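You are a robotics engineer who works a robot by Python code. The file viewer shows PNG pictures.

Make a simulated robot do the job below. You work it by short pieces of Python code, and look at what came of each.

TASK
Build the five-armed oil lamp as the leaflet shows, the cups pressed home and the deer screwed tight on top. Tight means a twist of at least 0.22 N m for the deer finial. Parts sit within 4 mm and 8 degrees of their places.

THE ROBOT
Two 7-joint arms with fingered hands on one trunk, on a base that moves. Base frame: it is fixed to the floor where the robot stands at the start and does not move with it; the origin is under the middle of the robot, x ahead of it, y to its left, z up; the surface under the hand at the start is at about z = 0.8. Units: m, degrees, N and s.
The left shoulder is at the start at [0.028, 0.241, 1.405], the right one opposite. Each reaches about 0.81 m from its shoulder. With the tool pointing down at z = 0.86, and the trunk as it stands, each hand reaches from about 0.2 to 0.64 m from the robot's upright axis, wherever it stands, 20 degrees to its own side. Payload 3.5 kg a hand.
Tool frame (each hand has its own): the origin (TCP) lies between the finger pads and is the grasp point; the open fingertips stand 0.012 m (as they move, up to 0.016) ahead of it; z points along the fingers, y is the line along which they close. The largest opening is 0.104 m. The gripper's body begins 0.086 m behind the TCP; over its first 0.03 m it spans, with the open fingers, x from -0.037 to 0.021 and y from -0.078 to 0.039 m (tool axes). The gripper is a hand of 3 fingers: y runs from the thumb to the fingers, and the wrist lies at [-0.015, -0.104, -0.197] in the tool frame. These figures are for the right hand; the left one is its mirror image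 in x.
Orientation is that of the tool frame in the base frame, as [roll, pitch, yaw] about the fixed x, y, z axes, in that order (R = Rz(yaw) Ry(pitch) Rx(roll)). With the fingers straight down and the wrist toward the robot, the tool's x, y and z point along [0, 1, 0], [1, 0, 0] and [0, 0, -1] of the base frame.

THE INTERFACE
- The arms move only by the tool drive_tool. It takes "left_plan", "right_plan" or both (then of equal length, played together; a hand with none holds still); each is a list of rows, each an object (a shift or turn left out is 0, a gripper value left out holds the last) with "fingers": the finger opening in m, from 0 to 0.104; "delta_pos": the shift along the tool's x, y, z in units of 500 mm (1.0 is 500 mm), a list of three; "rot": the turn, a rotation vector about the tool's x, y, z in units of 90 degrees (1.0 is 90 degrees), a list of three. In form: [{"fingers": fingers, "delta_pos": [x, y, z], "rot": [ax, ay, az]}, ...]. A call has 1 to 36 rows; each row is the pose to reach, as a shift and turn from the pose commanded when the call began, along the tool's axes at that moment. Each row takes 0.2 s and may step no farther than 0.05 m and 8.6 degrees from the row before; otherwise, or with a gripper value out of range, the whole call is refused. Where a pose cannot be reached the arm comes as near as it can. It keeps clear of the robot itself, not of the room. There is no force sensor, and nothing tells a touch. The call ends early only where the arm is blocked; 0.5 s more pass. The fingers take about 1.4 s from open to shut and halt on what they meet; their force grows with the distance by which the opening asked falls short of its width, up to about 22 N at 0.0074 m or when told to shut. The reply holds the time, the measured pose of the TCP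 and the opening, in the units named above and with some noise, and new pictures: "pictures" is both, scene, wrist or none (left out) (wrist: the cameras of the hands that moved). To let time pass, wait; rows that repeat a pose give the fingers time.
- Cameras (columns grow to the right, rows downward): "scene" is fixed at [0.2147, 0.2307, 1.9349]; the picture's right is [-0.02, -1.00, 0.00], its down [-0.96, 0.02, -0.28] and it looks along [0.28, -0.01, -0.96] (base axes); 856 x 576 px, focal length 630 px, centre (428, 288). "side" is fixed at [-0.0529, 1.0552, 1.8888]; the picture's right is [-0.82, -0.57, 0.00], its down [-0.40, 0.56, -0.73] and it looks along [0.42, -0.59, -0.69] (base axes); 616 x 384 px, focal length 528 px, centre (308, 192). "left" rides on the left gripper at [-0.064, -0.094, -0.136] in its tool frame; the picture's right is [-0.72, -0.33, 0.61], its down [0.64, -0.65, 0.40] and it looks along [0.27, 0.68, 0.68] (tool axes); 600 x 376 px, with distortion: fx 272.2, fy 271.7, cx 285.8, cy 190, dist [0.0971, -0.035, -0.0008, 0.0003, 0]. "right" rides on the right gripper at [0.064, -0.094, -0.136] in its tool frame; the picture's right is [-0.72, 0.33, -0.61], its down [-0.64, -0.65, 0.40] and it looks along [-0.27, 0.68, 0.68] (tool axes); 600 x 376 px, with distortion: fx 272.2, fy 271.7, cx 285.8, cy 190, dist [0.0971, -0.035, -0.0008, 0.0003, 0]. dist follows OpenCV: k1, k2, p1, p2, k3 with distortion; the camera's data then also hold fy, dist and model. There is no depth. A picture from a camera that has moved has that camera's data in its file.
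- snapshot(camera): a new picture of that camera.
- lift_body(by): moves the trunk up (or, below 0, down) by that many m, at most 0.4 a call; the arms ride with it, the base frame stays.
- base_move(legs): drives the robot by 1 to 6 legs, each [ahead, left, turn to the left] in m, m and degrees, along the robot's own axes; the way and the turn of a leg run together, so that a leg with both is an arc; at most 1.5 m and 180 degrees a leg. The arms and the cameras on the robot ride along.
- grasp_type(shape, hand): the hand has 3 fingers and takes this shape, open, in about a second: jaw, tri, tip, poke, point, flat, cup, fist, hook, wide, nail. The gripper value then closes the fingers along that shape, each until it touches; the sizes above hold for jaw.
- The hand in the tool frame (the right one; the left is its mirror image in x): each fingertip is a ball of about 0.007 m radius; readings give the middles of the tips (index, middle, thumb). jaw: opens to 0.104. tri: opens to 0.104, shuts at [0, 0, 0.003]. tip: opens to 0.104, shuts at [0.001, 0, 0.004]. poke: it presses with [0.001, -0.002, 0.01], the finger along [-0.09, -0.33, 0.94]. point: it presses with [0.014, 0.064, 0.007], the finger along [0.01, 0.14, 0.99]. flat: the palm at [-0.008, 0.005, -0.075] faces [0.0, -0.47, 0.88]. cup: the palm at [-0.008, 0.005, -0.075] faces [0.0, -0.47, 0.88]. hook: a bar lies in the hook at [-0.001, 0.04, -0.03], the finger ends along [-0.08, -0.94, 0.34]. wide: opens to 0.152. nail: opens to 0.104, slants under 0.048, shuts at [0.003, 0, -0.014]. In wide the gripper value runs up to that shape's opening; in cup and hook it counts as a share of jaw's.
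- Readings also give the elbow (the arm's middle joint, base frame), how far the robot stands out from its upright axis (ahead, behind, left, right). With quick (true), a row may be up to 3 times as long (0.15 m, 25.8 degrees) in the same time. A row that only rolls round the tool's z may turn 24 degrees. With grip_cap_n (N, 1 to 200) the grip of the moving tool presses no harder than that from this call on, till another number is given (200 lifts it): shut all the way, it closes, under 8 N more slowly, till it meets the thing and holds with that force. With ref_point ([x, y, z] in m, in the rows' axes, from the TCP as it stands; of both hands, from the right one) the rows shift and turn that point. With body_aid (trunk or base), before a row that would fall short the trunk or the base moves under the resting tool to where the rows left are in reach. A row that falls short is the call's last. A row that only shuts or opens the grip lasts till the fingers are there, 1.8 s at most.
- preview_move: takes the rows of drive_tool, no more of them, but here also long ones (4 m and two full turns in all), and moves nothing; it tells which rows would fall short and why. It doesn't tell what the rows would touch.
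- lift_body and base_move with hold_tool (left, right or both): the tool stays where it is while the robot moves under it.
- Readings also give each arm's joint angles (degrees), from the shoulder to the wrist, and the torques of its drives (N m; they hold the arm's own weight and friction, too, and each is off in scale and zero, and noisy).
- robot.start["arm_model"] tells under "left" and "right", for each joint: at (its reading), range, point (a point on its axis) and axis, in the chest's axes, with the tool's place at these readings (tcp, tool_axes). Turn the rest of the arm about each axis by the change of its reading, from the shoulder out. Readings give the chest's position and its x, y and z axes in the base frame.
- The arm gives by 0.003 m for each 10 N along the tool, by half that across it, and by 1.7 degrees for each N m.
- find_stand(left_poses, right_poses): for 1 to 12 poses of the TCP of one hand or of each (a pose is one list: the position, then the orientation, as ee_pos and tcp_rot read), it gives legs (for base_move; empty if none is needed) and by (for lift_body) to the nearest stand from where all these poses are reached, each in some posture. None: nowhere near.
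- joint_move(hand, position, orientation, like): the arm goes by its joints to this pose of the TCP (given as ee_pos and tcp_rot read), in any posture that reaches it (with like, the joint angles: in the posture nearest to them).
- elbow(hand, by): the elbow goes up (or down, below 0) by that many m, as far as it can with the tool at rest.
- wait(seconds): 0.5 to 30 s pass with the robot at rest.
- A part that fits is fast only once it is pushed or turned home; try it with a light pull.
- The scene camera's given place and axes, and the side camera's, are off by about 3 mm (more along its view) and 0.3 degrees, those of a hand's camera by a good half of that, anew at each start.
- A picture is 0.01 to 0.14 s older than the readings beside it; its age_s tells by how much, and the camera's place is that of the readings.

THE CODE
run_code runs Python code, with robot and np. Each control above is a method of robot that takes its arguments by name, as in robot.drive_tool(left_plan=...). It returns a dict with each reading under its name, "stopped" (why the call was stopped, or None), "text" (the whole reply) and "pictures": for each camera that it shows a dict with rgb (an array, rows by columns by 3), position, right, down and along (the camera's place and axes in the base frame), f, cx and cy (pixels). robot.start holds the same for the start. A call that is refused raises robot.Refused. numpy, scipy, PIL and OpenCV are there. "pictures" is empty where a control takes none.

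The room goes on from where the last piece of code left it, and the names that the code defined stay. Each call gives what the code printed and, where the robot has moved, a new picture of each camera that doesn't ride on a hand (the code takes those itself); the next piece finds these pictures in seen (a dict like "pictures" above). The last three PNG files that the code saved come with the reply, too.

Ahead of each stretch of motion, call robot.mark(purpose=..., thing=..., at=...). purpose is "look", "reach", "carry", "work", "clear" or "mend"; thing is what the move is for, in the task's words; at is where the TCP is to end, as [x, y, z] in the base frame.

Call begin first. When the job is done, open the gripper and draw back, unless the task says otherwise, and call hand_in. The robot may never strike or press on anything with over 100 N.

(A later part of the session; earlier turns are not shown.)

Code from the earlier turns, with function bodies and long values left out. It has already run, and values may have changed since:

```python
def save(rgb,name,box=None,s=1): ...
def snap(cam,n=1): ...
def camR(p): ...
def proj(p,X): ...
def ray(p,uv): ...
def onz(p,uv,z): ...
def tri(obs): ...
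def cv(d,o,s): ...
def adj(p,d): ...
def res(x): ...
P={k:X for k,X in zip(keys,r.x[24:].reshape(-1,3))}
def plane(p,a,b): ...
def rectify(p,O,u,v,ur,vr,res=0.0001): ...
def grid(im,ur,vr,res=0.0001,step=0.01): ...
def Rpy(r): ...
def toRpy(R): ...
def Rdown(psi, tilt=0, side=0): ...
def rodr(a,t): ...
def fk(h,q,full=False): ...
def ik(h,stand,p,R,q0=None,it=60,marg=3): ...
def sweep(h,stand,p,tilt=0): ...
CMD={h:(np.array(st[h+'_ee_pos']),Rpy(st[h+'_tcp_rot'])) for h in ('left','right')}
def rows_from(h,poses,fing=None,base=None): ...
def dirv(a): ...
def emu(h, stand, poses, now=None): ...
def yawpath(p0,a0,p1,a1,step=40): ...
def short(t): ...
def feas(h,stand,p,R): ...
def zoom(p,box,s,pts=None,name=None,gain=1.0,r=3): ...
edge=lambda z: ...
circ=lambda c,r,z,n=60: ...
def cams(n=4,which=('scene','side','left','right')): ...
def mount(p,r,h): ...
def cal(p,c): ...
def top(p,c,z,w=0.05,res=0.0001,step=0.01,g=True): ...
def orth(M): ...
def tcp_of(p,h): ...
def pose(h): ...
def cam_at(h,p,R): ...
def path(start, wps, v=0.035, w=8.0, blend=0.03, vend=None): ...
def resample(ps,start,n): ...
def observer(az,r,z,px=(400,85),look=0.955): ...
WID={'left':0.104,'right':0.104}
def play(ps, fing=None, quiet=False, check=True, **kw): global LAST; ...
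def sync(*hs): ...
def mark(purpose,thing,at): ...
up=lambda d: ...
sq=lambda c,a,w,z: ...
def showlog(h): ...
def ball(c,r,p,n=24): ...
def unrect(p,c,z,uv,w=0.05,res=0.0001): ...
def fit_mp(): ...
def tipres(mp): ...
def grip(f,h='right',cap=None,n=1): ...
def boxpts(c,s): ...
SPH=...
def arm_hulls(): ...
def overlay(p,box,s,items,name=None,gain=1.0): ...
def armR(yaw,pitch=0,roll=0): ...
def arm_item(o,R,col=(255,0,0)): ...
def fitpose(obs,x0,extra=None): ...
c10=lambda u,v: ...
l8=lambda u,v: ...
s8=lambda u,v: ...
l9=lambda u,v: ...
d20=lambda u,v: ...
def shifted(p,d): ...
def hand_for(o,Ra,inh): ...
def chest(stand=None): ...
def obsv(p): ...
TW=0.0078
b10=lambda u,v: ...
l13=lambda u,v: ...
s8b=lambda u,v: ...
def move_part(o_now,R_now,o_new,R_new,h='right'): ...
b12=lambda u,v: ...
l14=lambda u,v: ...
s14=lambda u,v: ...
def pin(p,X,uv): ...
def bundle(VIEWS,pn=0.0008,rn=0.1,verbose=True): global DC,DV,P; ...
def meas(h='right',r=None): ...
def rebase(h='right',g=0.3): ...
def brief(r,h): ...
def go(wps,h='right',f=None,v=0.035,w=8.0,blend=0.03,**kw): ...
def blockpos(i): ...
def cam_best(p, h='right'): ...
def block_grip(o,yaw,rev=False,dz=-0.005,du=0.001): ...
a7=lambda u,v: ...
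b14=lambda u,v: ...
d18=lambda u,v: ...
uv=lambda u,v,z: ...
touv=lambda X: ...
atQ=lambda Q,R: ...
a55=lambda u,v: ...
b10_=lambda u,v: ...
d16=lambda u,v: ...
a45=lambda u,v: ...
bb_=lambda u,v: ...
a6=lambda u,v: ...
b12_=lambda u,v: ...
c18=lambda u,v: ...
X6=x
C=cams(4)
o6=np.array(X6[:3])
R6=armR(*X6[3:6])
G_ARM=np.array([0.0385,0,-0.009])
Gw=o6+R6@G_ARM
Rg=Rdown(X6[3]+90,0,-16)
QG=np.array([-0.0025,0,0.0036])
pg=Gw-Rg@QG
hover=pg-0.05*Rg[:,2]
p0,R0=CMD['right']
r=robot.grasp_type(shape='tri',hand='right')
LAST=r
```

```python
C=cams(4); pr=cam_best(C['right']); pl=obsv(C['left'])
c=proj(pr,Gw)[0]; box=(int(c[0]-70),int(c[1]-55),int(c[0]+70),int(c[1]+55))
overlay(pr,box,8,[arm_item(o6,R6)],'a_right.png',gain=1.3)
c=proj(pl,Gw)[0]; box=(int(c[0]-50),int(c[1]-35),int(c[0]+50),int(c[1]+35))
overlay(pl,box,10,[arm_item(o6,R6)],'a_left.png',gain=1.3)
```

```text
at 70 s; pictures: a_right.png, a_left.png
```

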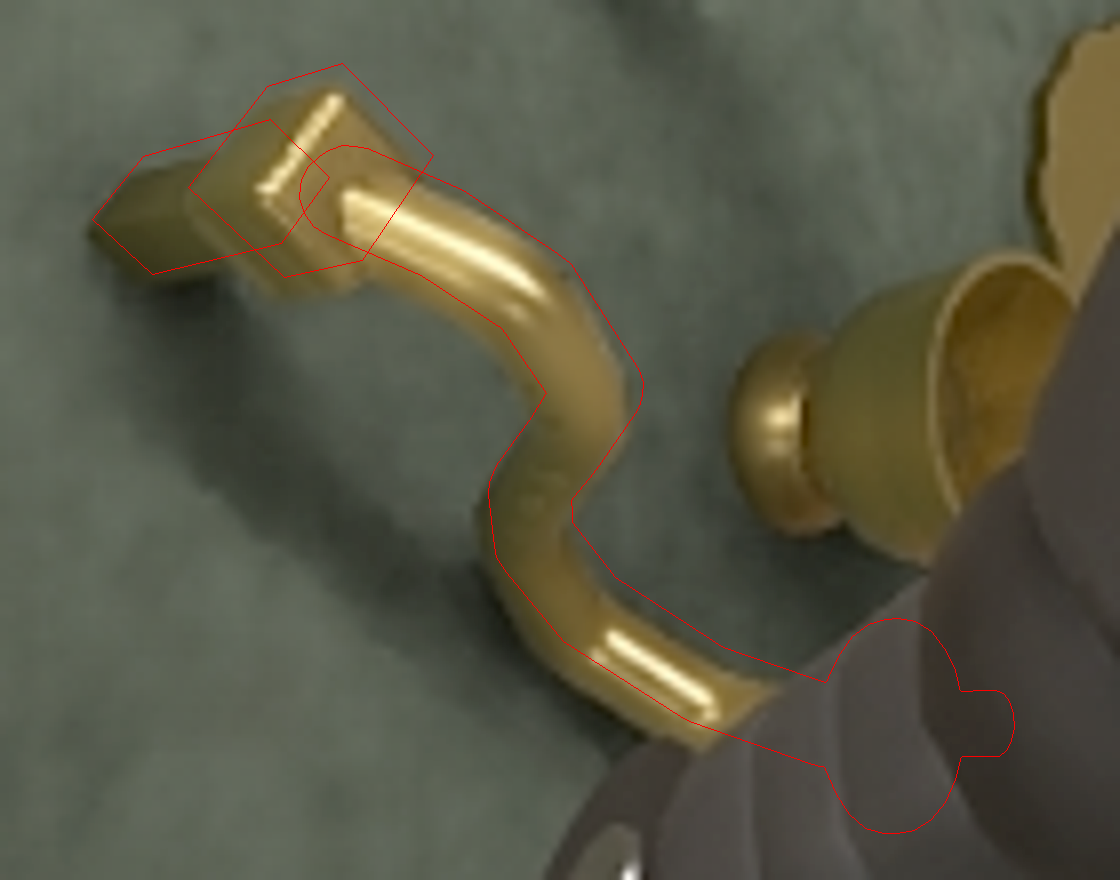

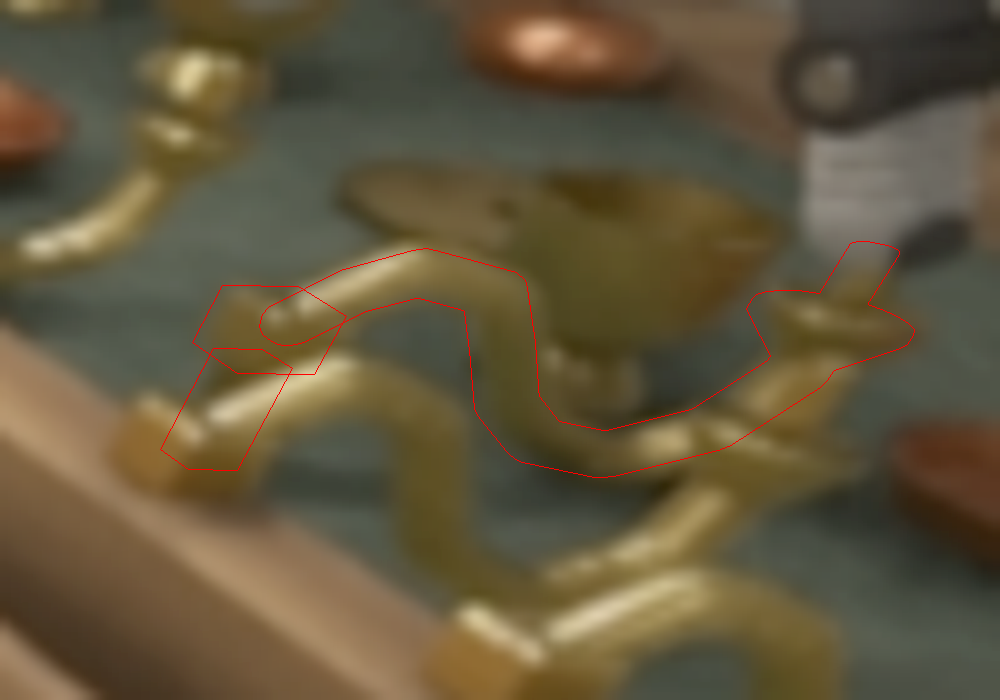

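```python
QG=np.array([-0.001,0,0.0036]); pg=Gw-Rg@QG
mark('reach','arm',pg)
ps=path(CMD['right'],[(pg,Rg)],v=0.012,w=7,blend=0.01)
n=len(ps); F=list(np.interp(np.arange(1,n+1),[0,n-2,n],[0.09,0.024,0.024]))
r=play({'right':ps},{'right':F}); print(n,r['right_fingertips'])
C=cams(4); pr=cam_best(C['right']); pl=obsv(C['left'])
pm,Rm=meas('right')
print('G in tool',Rm.T@(Gw-pm))
def tipitems(r=None,h='right',col=(0,255,255)):
    r=r or LAST; pm,Rm=meas(h)
    return [(col,[pm+Rm@np.array(t)+0.007*SPH],0) for t in r[h+'_fingertips']]
print(np.abs(SPH).max())
c=proj(pr,Gw)[0]; box=(int(c[0]-70),int(c[1]-55),int(c[0]+70),int(c[1]+55))
overlay(pr,box,8,[arm_item(o6,R6)]+tipitems(),'a_right.png',gain=1.3)
c=proj(pl,Gw)[0]; box=(int(c[0]-50),int(c[1]-35),int(c[0]+50),int(c[1]+35))
overlay(pl,box,10,[arm_item(o6,R6)]+tipitems(),'a_left.png',gain=1.3)
```

```text
right t 72.9 pos [0.6058 0.0397 0.8368] err mm [1.4 0.1 1.2] rot err [ 0.3   0.03 -0.02] w 0.0278 elbow [0.2729, -0.0956, 1.0335] q [-8.7, 25.2, 11.3, 103.3, -5.8, -71.4, 32.3] tq [3.67, 7.53, 2.71, 5.69, -0.23, 0.37, 0.18] chest z 1.3052 
6 [[0.0086, 0.0204, 0.0038], [-0.0095, 0.0196, 0.0042], [0.0001, -0.021, 0.0031]]
G in tool [-0.0007 -0.0014  0.0048]
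1.0
at 73 s; pictures: scene, side, a_right.png, a_left.png
```

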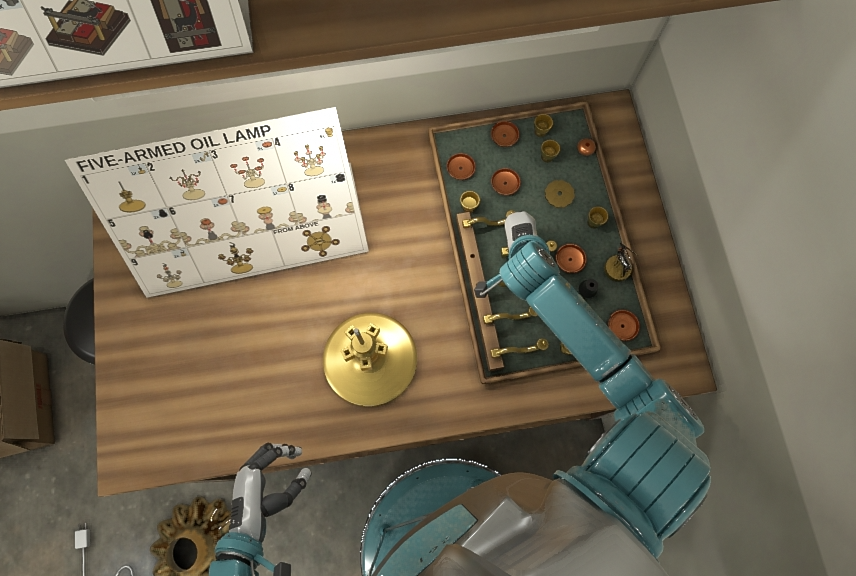

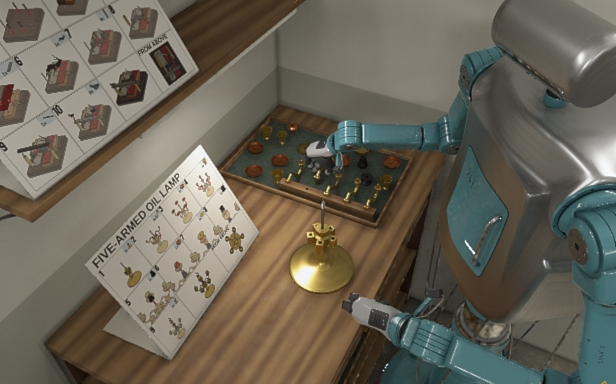

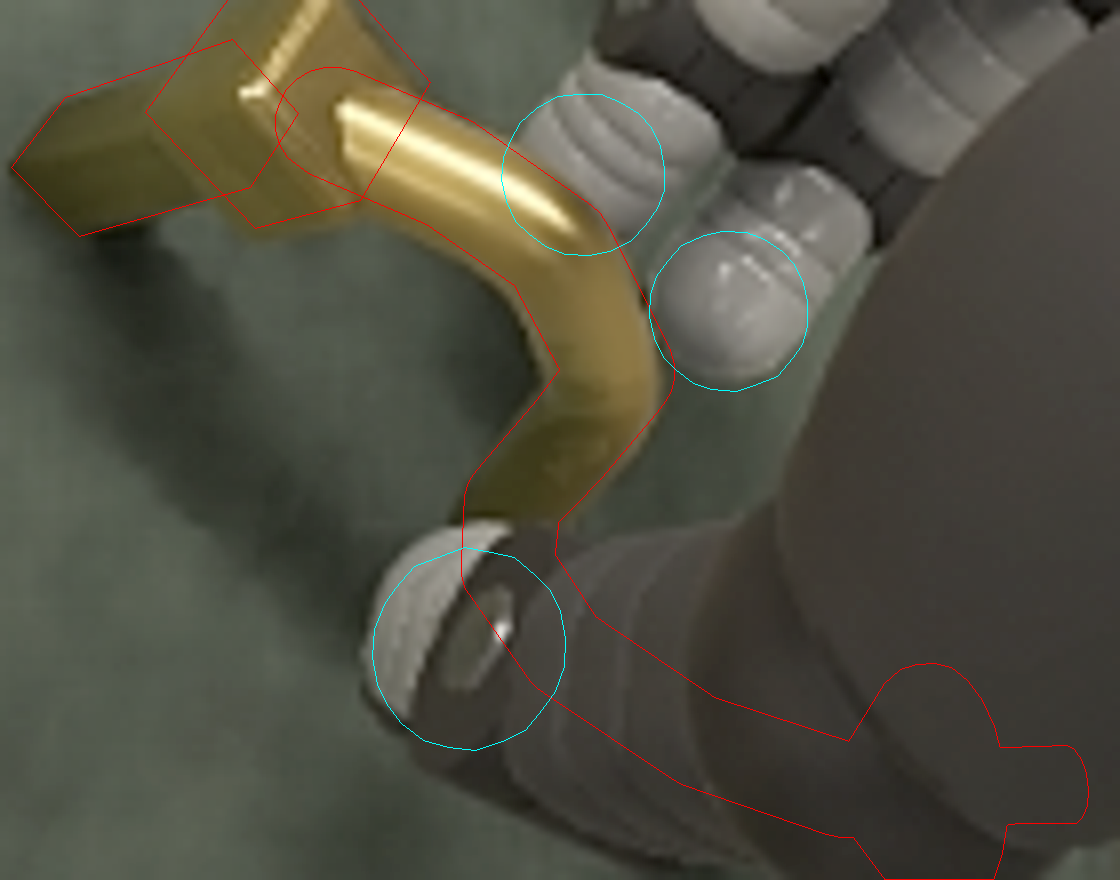

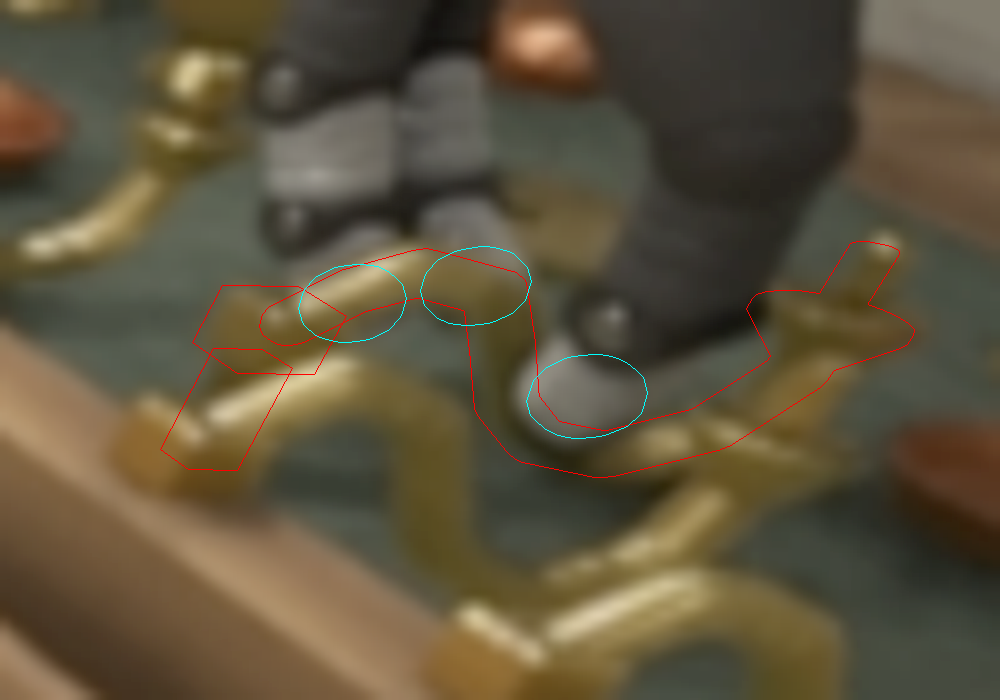

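```python
save(C['scene']['rgb'],'a_scene.png',(440,90,680,390),4)
save(C['side']['rgb'],'a_side.png',(220,90,430,240),5)
save(C['right']['rgb'],'a_right.png',(0,0,600,376),2)
ps_=cal(C['scene'],'scene')
print(P['c4'],proj(ps_,P['c4']), onz(ps_,(597.5,214.5),0.8436))
```

```text
[ 0.6473 -0.0054  0.8436] [[547.457 225.571]] [ 0.6671 -0.1007  0.8436]
at 73 s; pictures: a_scene.png, a_side.png, a_right.png
```

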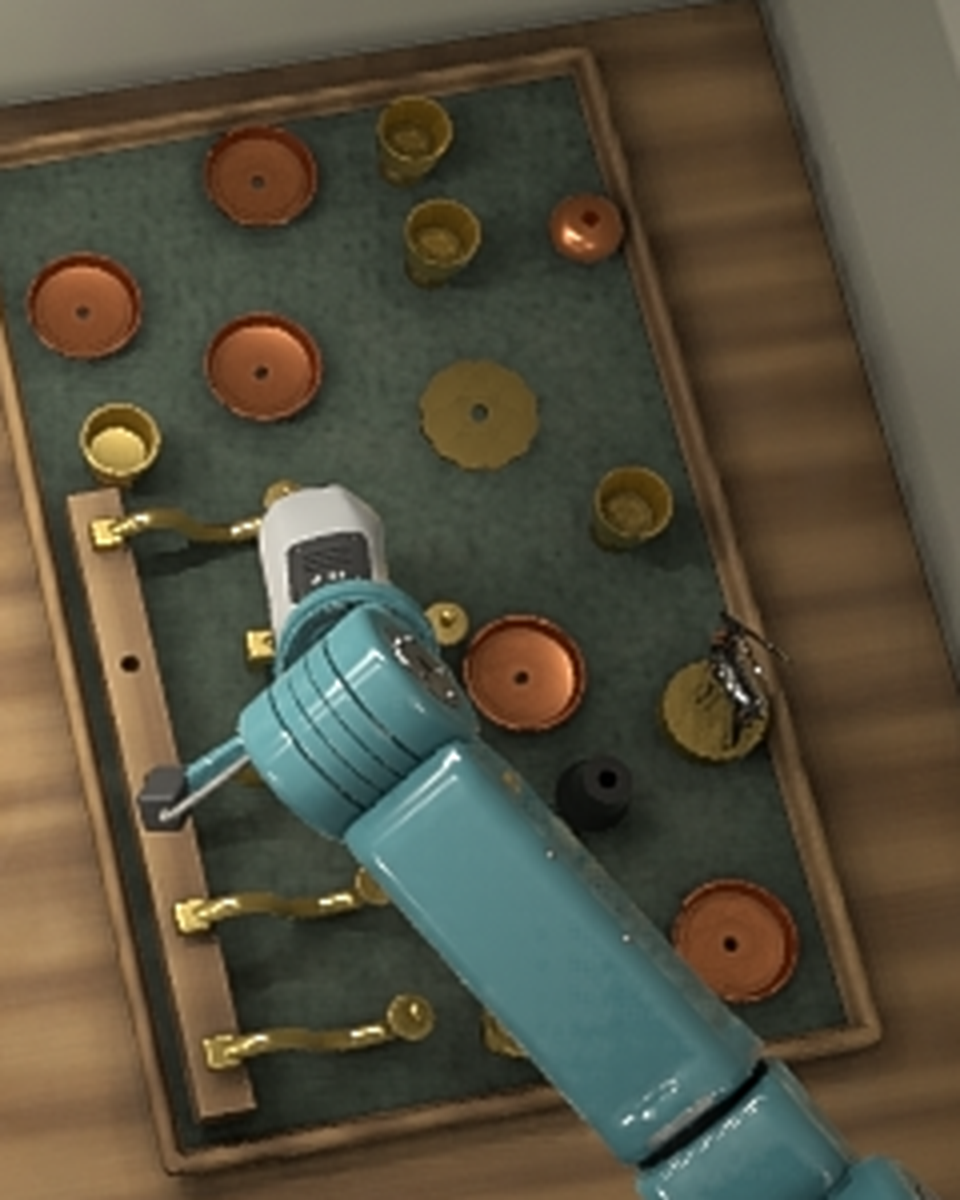

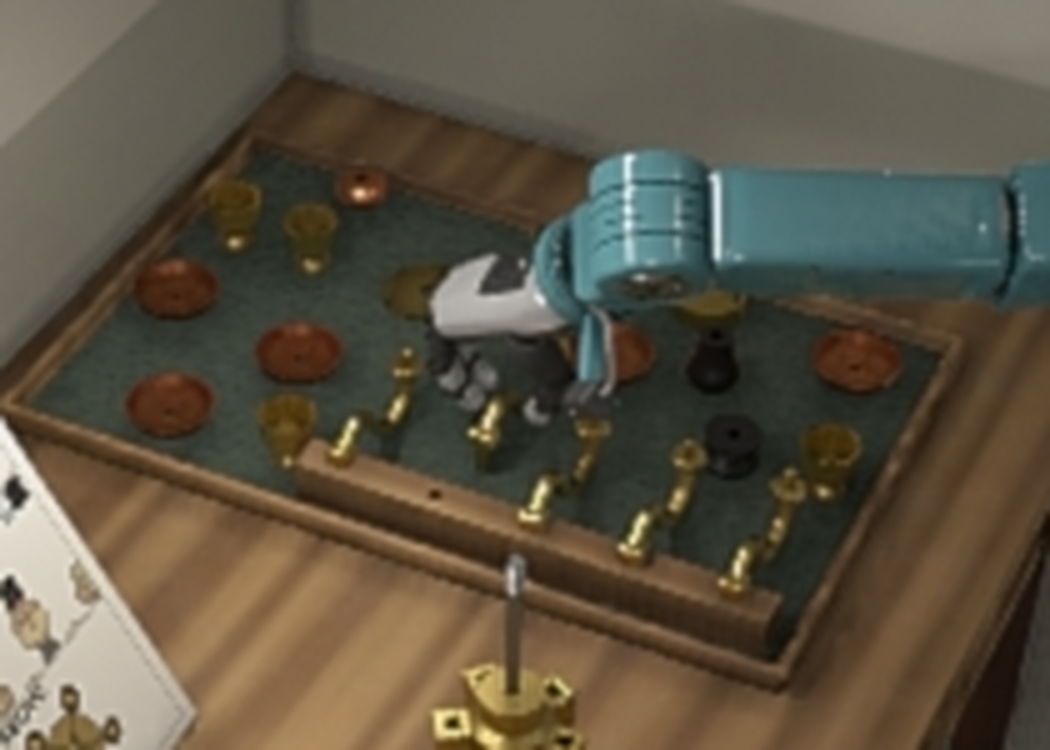

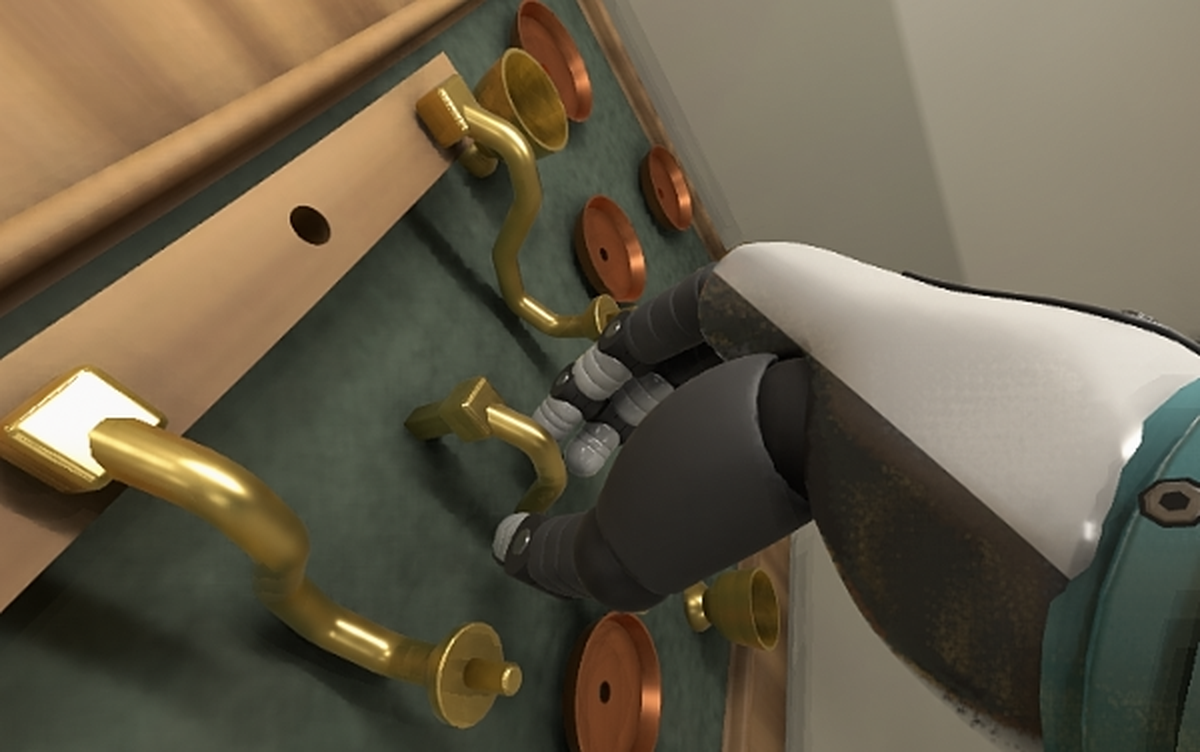

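```python
P['c4']=onz(ps_,(598.0,215.8),0.8436); print(P['c4'])
p0,R0=CMD['right']; p1=p0-0.0027*R0[:,1]+0.0005*R0[:,2]
mark('reach','arm',p1)
r=play({'right':[(p1,R0),(p1,R0),(p1,R0)]},{'right':[0.018,0.012,0.0]},check=False,grip_cap_n=7); print(r['right_fingertips'])
def views(Xc,items,br=(70,55),bl=(50,35),sr=7,sl=9,tips=True):
    global C,pr,pl
    C=cams(4); pr=cam_best(C['right']); pl=obsv(C['left'])
    it=items+(tipitems() if tips else [])
    c=proj(pr,Xc)[0]; box=(int(c[0]-br[0]),int(c[1]-br[1]),int(c[0]+br[0]),int(c[1]+br[1])); print('right box',box,sr)
    overlay(pr,box,sr,it,'a_right.png',gain=1.3)
    c=proj(pl,Xc)[0]; box=(int(c[0]-bl[0]),int(c[1]-bl[1]),int(c[0]+bl[0]),int(c[1]+bl[1])); print('left box',box,sl)
    overlay(pl,box,sl,it,'a_left.png',gain=1.3)
views(Gw,[arm_item(o6,R6)],br=(80,65))
```

```text
[ 0.6644 -0.1013  0.8436]
right t 75.1 pos [0.6031 0.0396 0.8356] err mm [1.4 0.4 0.5] rot err [ 0.2   0.   -0.01] w 0.0001 elbow [0.2721, -0.095, 1.0343] q [-9.0, 25.0, 11.2, 103.6, -6.1, -71.4, 32.4] tq [3.76, 6.8, 2.74, 5.28, -0.25, 0.52, 0.19] chest z 1.3052 
[[0.0097, 0.0048, 0.0041], [-0.0085, 0.0135, 0.0043], [-0.0004, -0.0076, 0.0032]]
right box (194, 178, 354, 308) 7
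left box (493, 123, 593, 193) 9
at 75 s; pictures: scene, side, a_right.png, a_left.png
```

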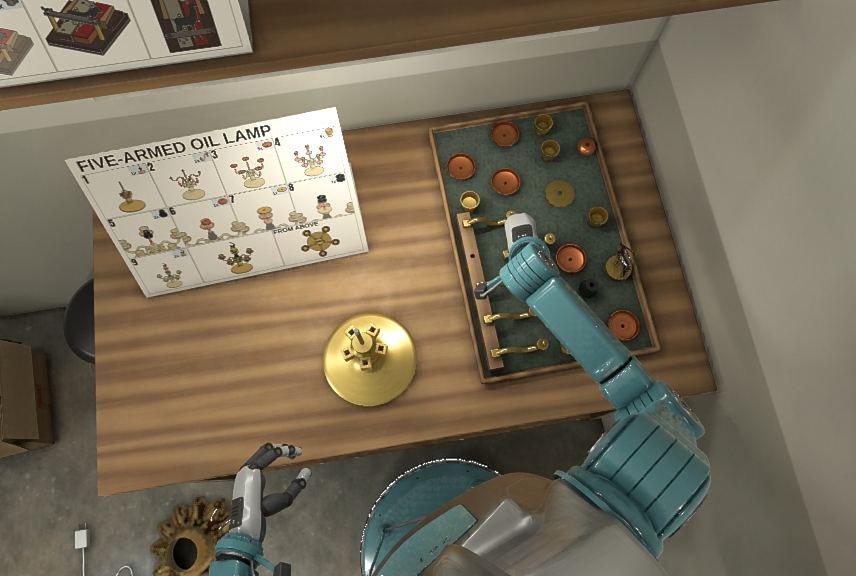

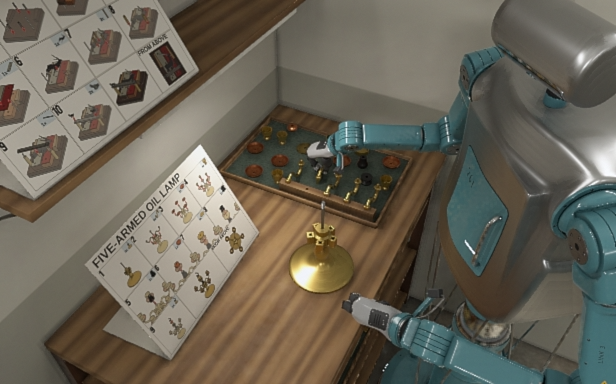

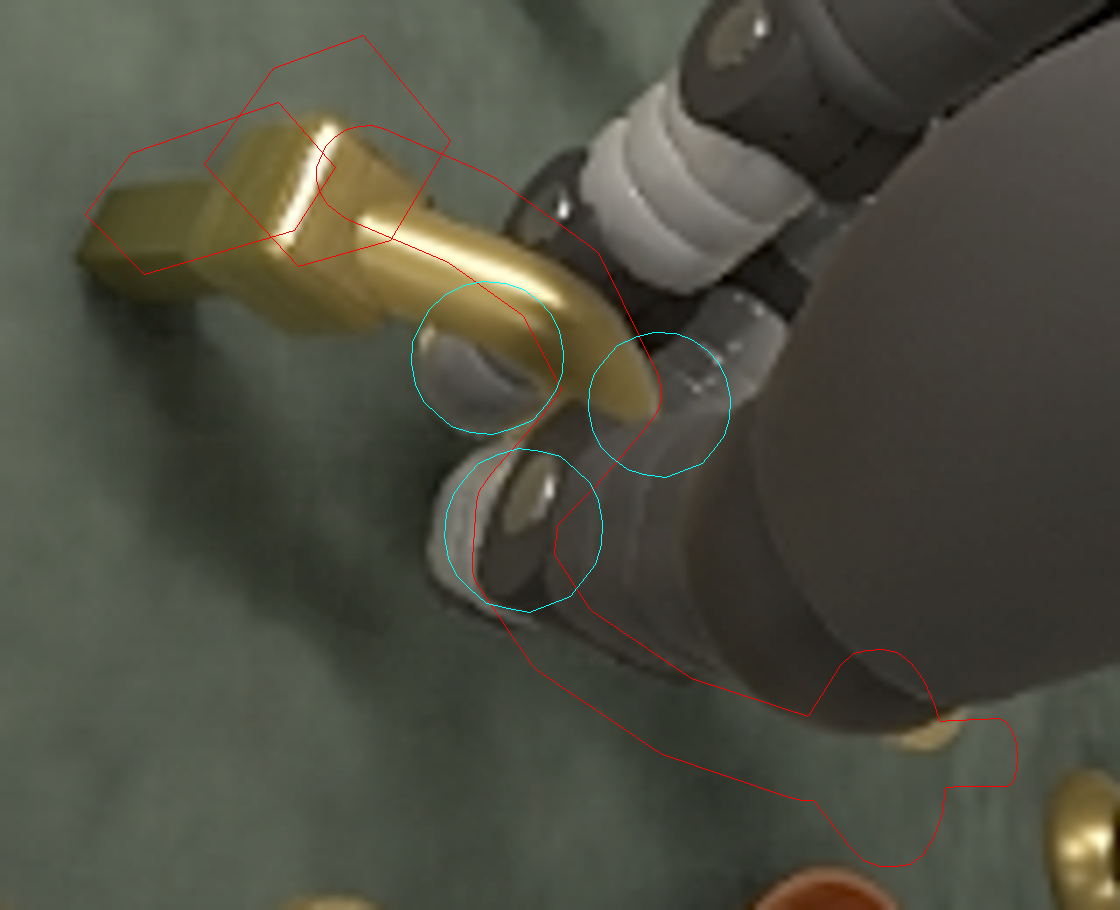

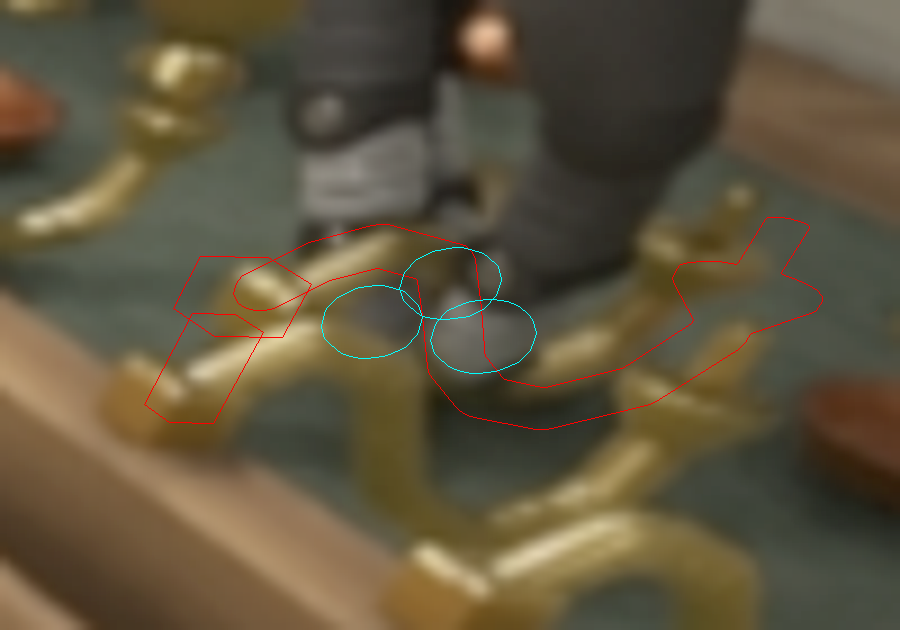

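```python
prev=(pr,pl)
p0,R0=CMD['right']; p1=p0+up(0.005)
mark('carry','arm',p1)
r=play({'right':[(p0+up(0.0025),R0),(p1,R0)]},check=False); print(r['right_fingertips'])
C=cams(4); pr=cam_best(C['right']); pl=obsv(C['left'])
box=(194,178,364,308)
a=zoom(prev[0],box,5,gain=1.3); b=zoom(pr,box,5,gain=1.3); save(np.hstack([a,b]),'a_right.png')
box=(493,123,593,193)
a=zoom(prev[1],box,8,gain=1.3); b=zoom(pl,box,8,gain=1.3); save(np.hstack([a,b]),'a_left.png')
```

```text
right t 76.0 pos [0.6021 0.0399 0.8412] err mm [0.4 0.8 1.1] rot err [ 0.21  0.1  -0.02] w 0.0028 elbow [0.2722, -0.0992, 1.0337] q [-9.5, 25.1, 11.6, 105.0, -5.8, -72.4, 32.2] tq [3.6, 7.59, 2.86, 5.75, -0.22, 0.4, 0.17] chest z 1.3052 
[[0.0086, 0.0036, 0.0023], [-0.0086, 0.0114, 0.0025], [0.0003, -0.0061, 0.0015]]
at 76 s; pictures: scene, side, a_right.png, a_left.png
```

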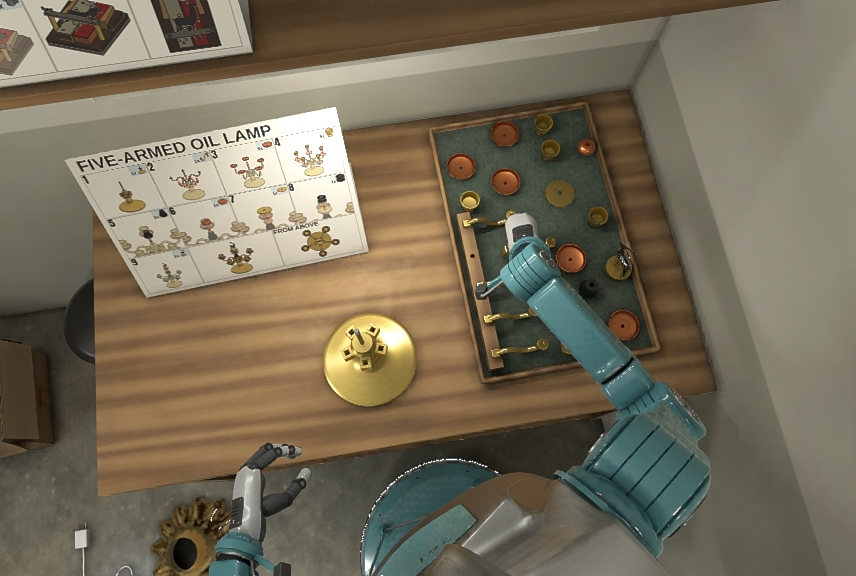

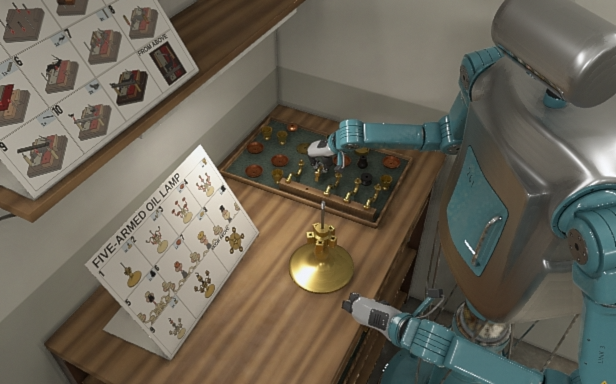

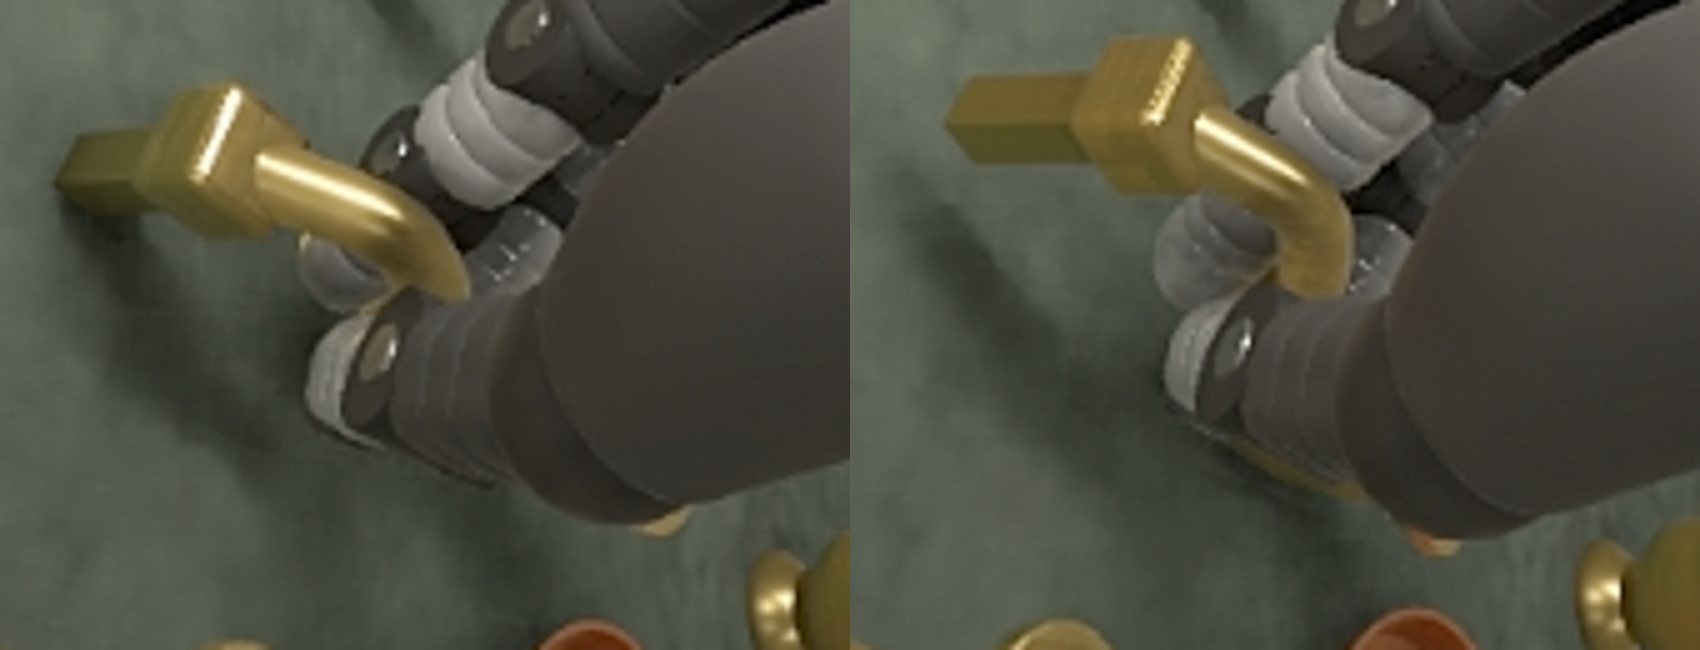

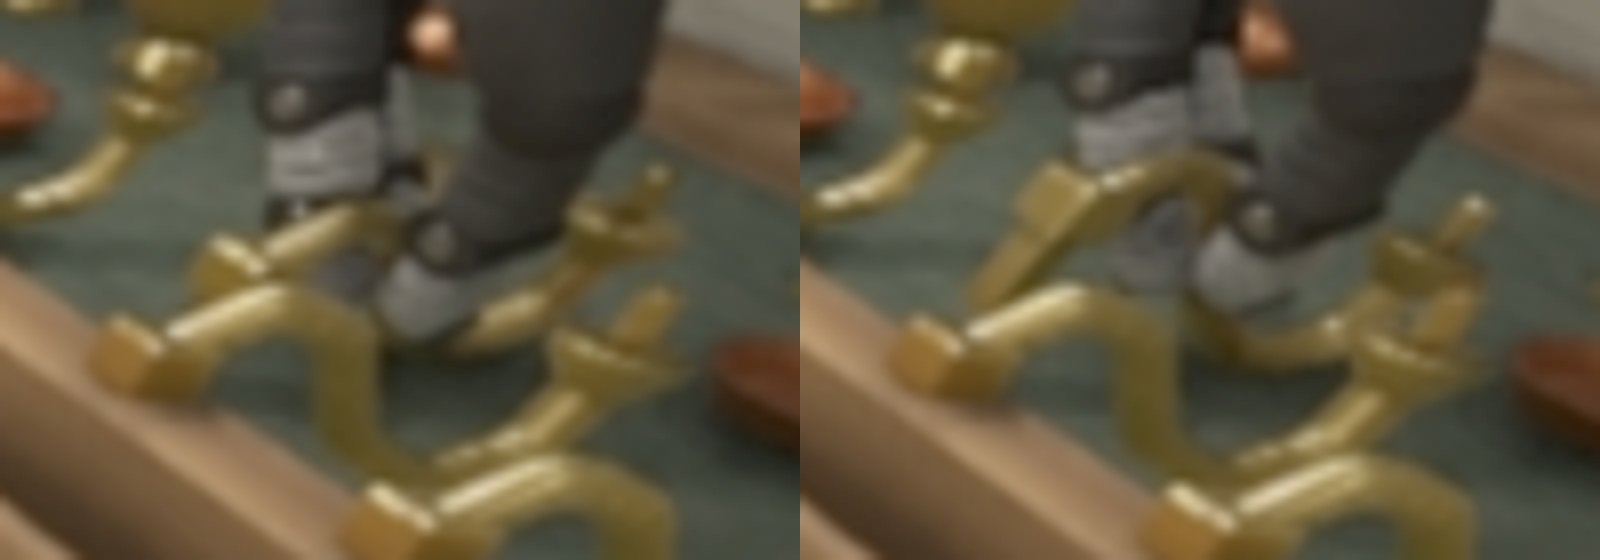

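```python
box=(200,175,320,265)
zoom(pr,box,10,name='a_right.png',gain=1.3)
zoom(pl,(503,128,593,188),12,name='a_left.png',gain=1.3)
psd=cal(C['side'],'side'); psc=cal(C['scene'],'scene')
a=zoom(psd,(300,145,350,190),14,gain=1.3); b=zoom(psc,(495,225,565,270),14,gain=1.3); save(np.hstack([a,b]),'a_fix.png')
```

```text
at 76 s; pictures: a_right.png, a_left.png, a_fix.png
```

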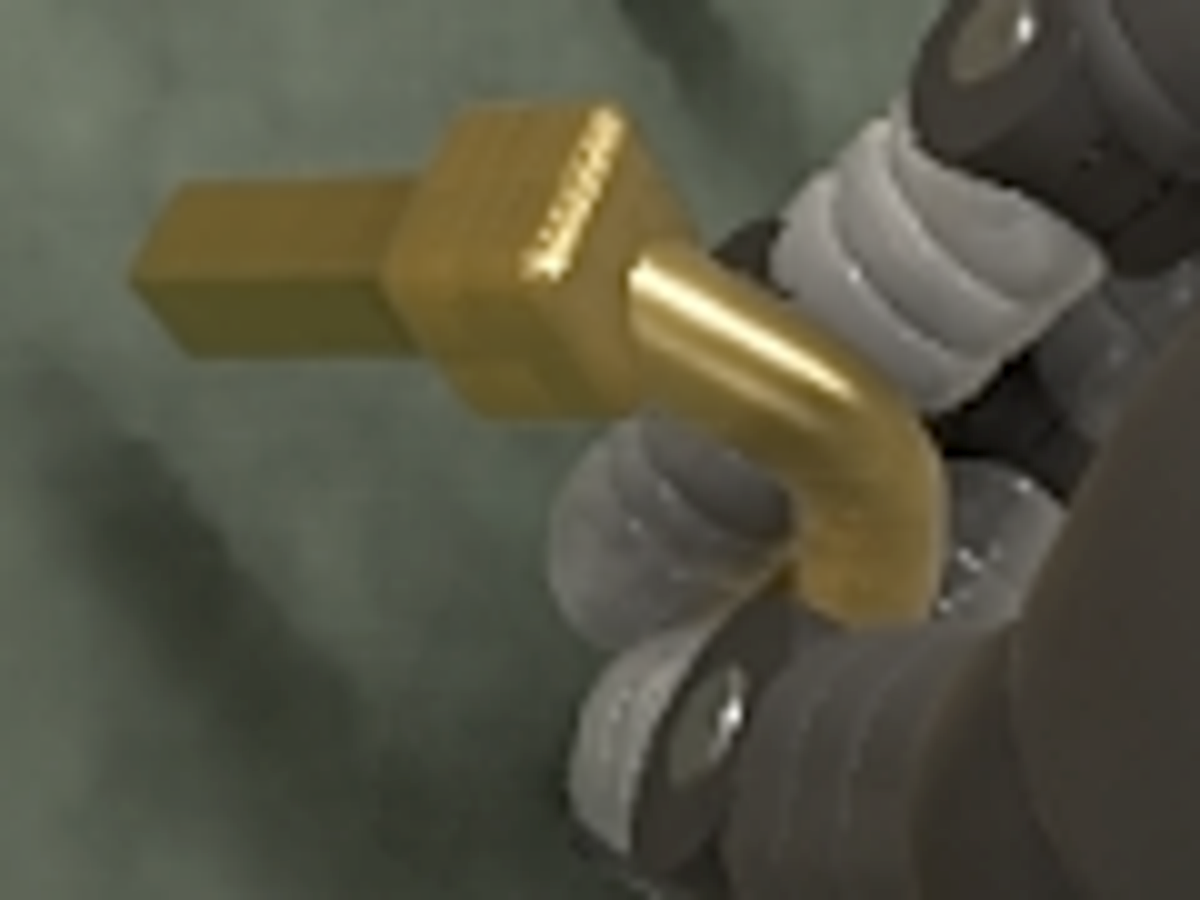

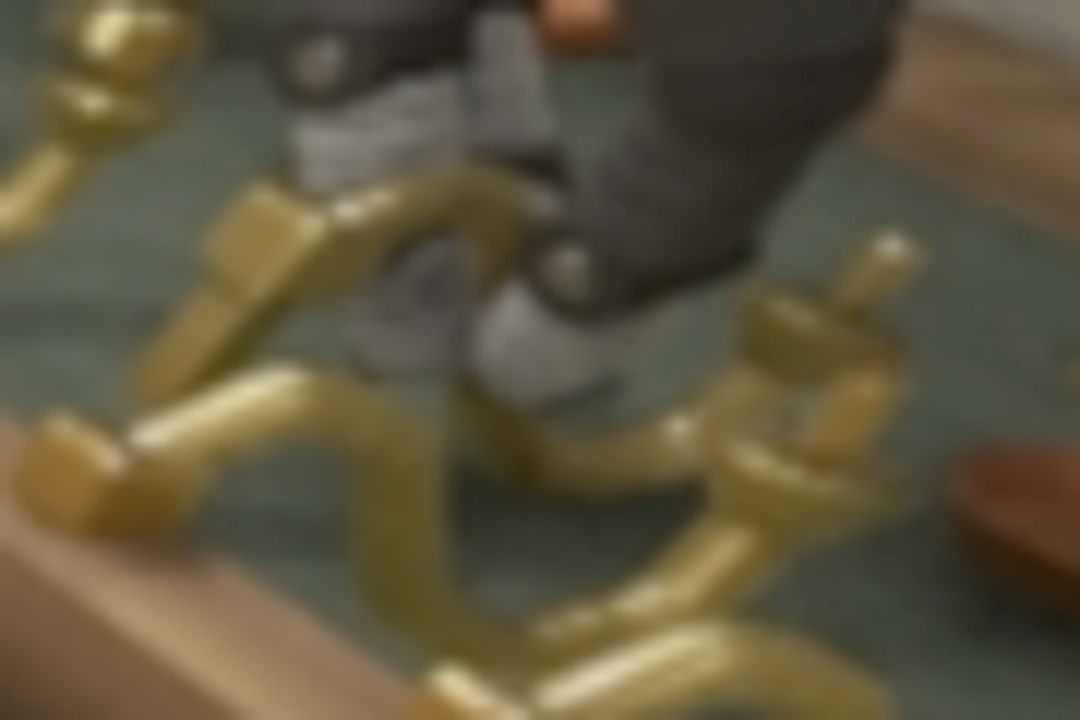

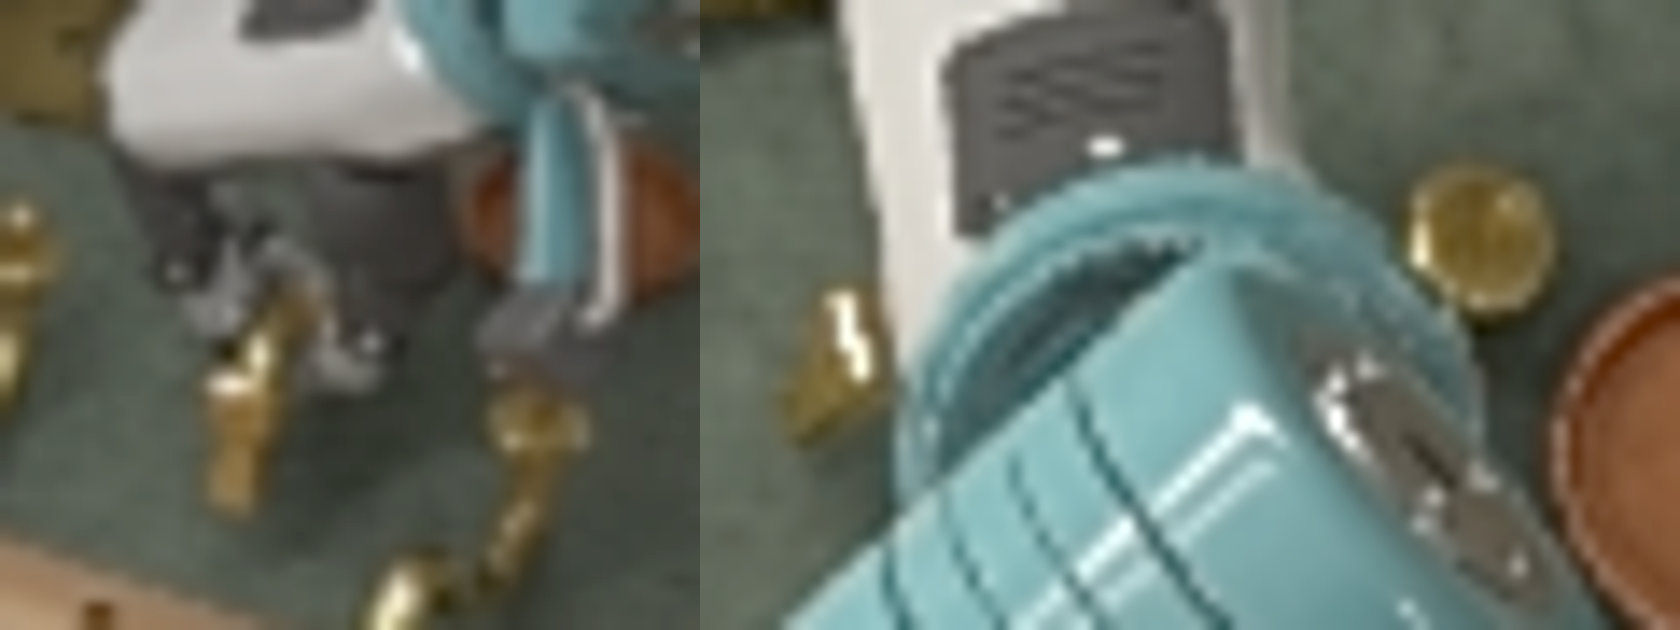

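```python
w=TW/2
Z=lambda box,s,x,y:np.array([box[0]+x/s,box[1]+y/s])
br=(200,175); bl=(503,128)
obs=[(pr,(-w,-w,-.031),Z(br,10,128,278),.4),(pr,(-w,w,-.031),Z(br,10,185,182),.4),(pr,(w,-w,-.031),Z(br,10,190,357),.4),
(pr,(-.0056,-.0056,-.0003),Z(br,10,550,278),.6),(pr,(-.0056,.0056,-.0003),Z(br,10,616,105),.6),
(pl,(.086,0,.011),Z(bl,12,898,250),.6),(pl,(0,0,-.031),Z(bl,12,160,392),.8),(psc,(.086,0,-.0015),Z((495,225),14,782,240),.5),(psd,(0,0,-.031),Z((300,145),14,232,500),.8)]
X7,f=fitpose(obs,X6); print(X7,f.round(1))
o7=X7[:3];R7=armR(*X7[3:6])
pm,Rm=meas('right')
print('trough z',(o7+R7@np.array([.064,0,-.0285]))[2]-0.004,(o7+R7@np.array([.070,0,-.0265]))[2]-0.004,'tenon z',(o7+R7@np.array([0,0,-.031]))[2])
for t in LAST['right_fingertips']: print('tip in arm frame',(R7.T@(pm+Rm@np.array(t)-o7)*1000).round(1))
print('tool axes in arm frame\n',R7.T@Rm)
overlay(pr,(194,168,374,308),6,[arm_item(o7,R7)]+tipitems(),'a_right.png',gain=1.3)
overlay(pl,(503,128,593,188),10,[arm_item(o7,R7)]+tipitems(),'a_left.png',gain=1.3);
```

```text
[  0.5976   0.0735   0.857  -77.7091  12.4844   2.1228] [-0.8  0.2  0.3 -1.1  2.   1.7 -1.2 -1.3  0.5  1.1 -1.  -0.1 -0.6  0.3 -2.4  1.5  0.4 -0.5]
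trough z 0.8113414954904536 0.8119958207651332 tenon z 0.8267374225808708
tip in arm frame [ 30.3   1.2 -14.2]
tip in arm frame [46.4  7.2 -6.3]
tip in arm frame [36.  -9.2 -9.4]
tool axes in arm frame
 [[-0.8736  0.1208  0.4714]
 [ 0.1008  0.9926 -0.0674]
 [-0.4761 -0.0114 -0.8793]]
at 76 s; pictures: a_right.png, a_left.png
```

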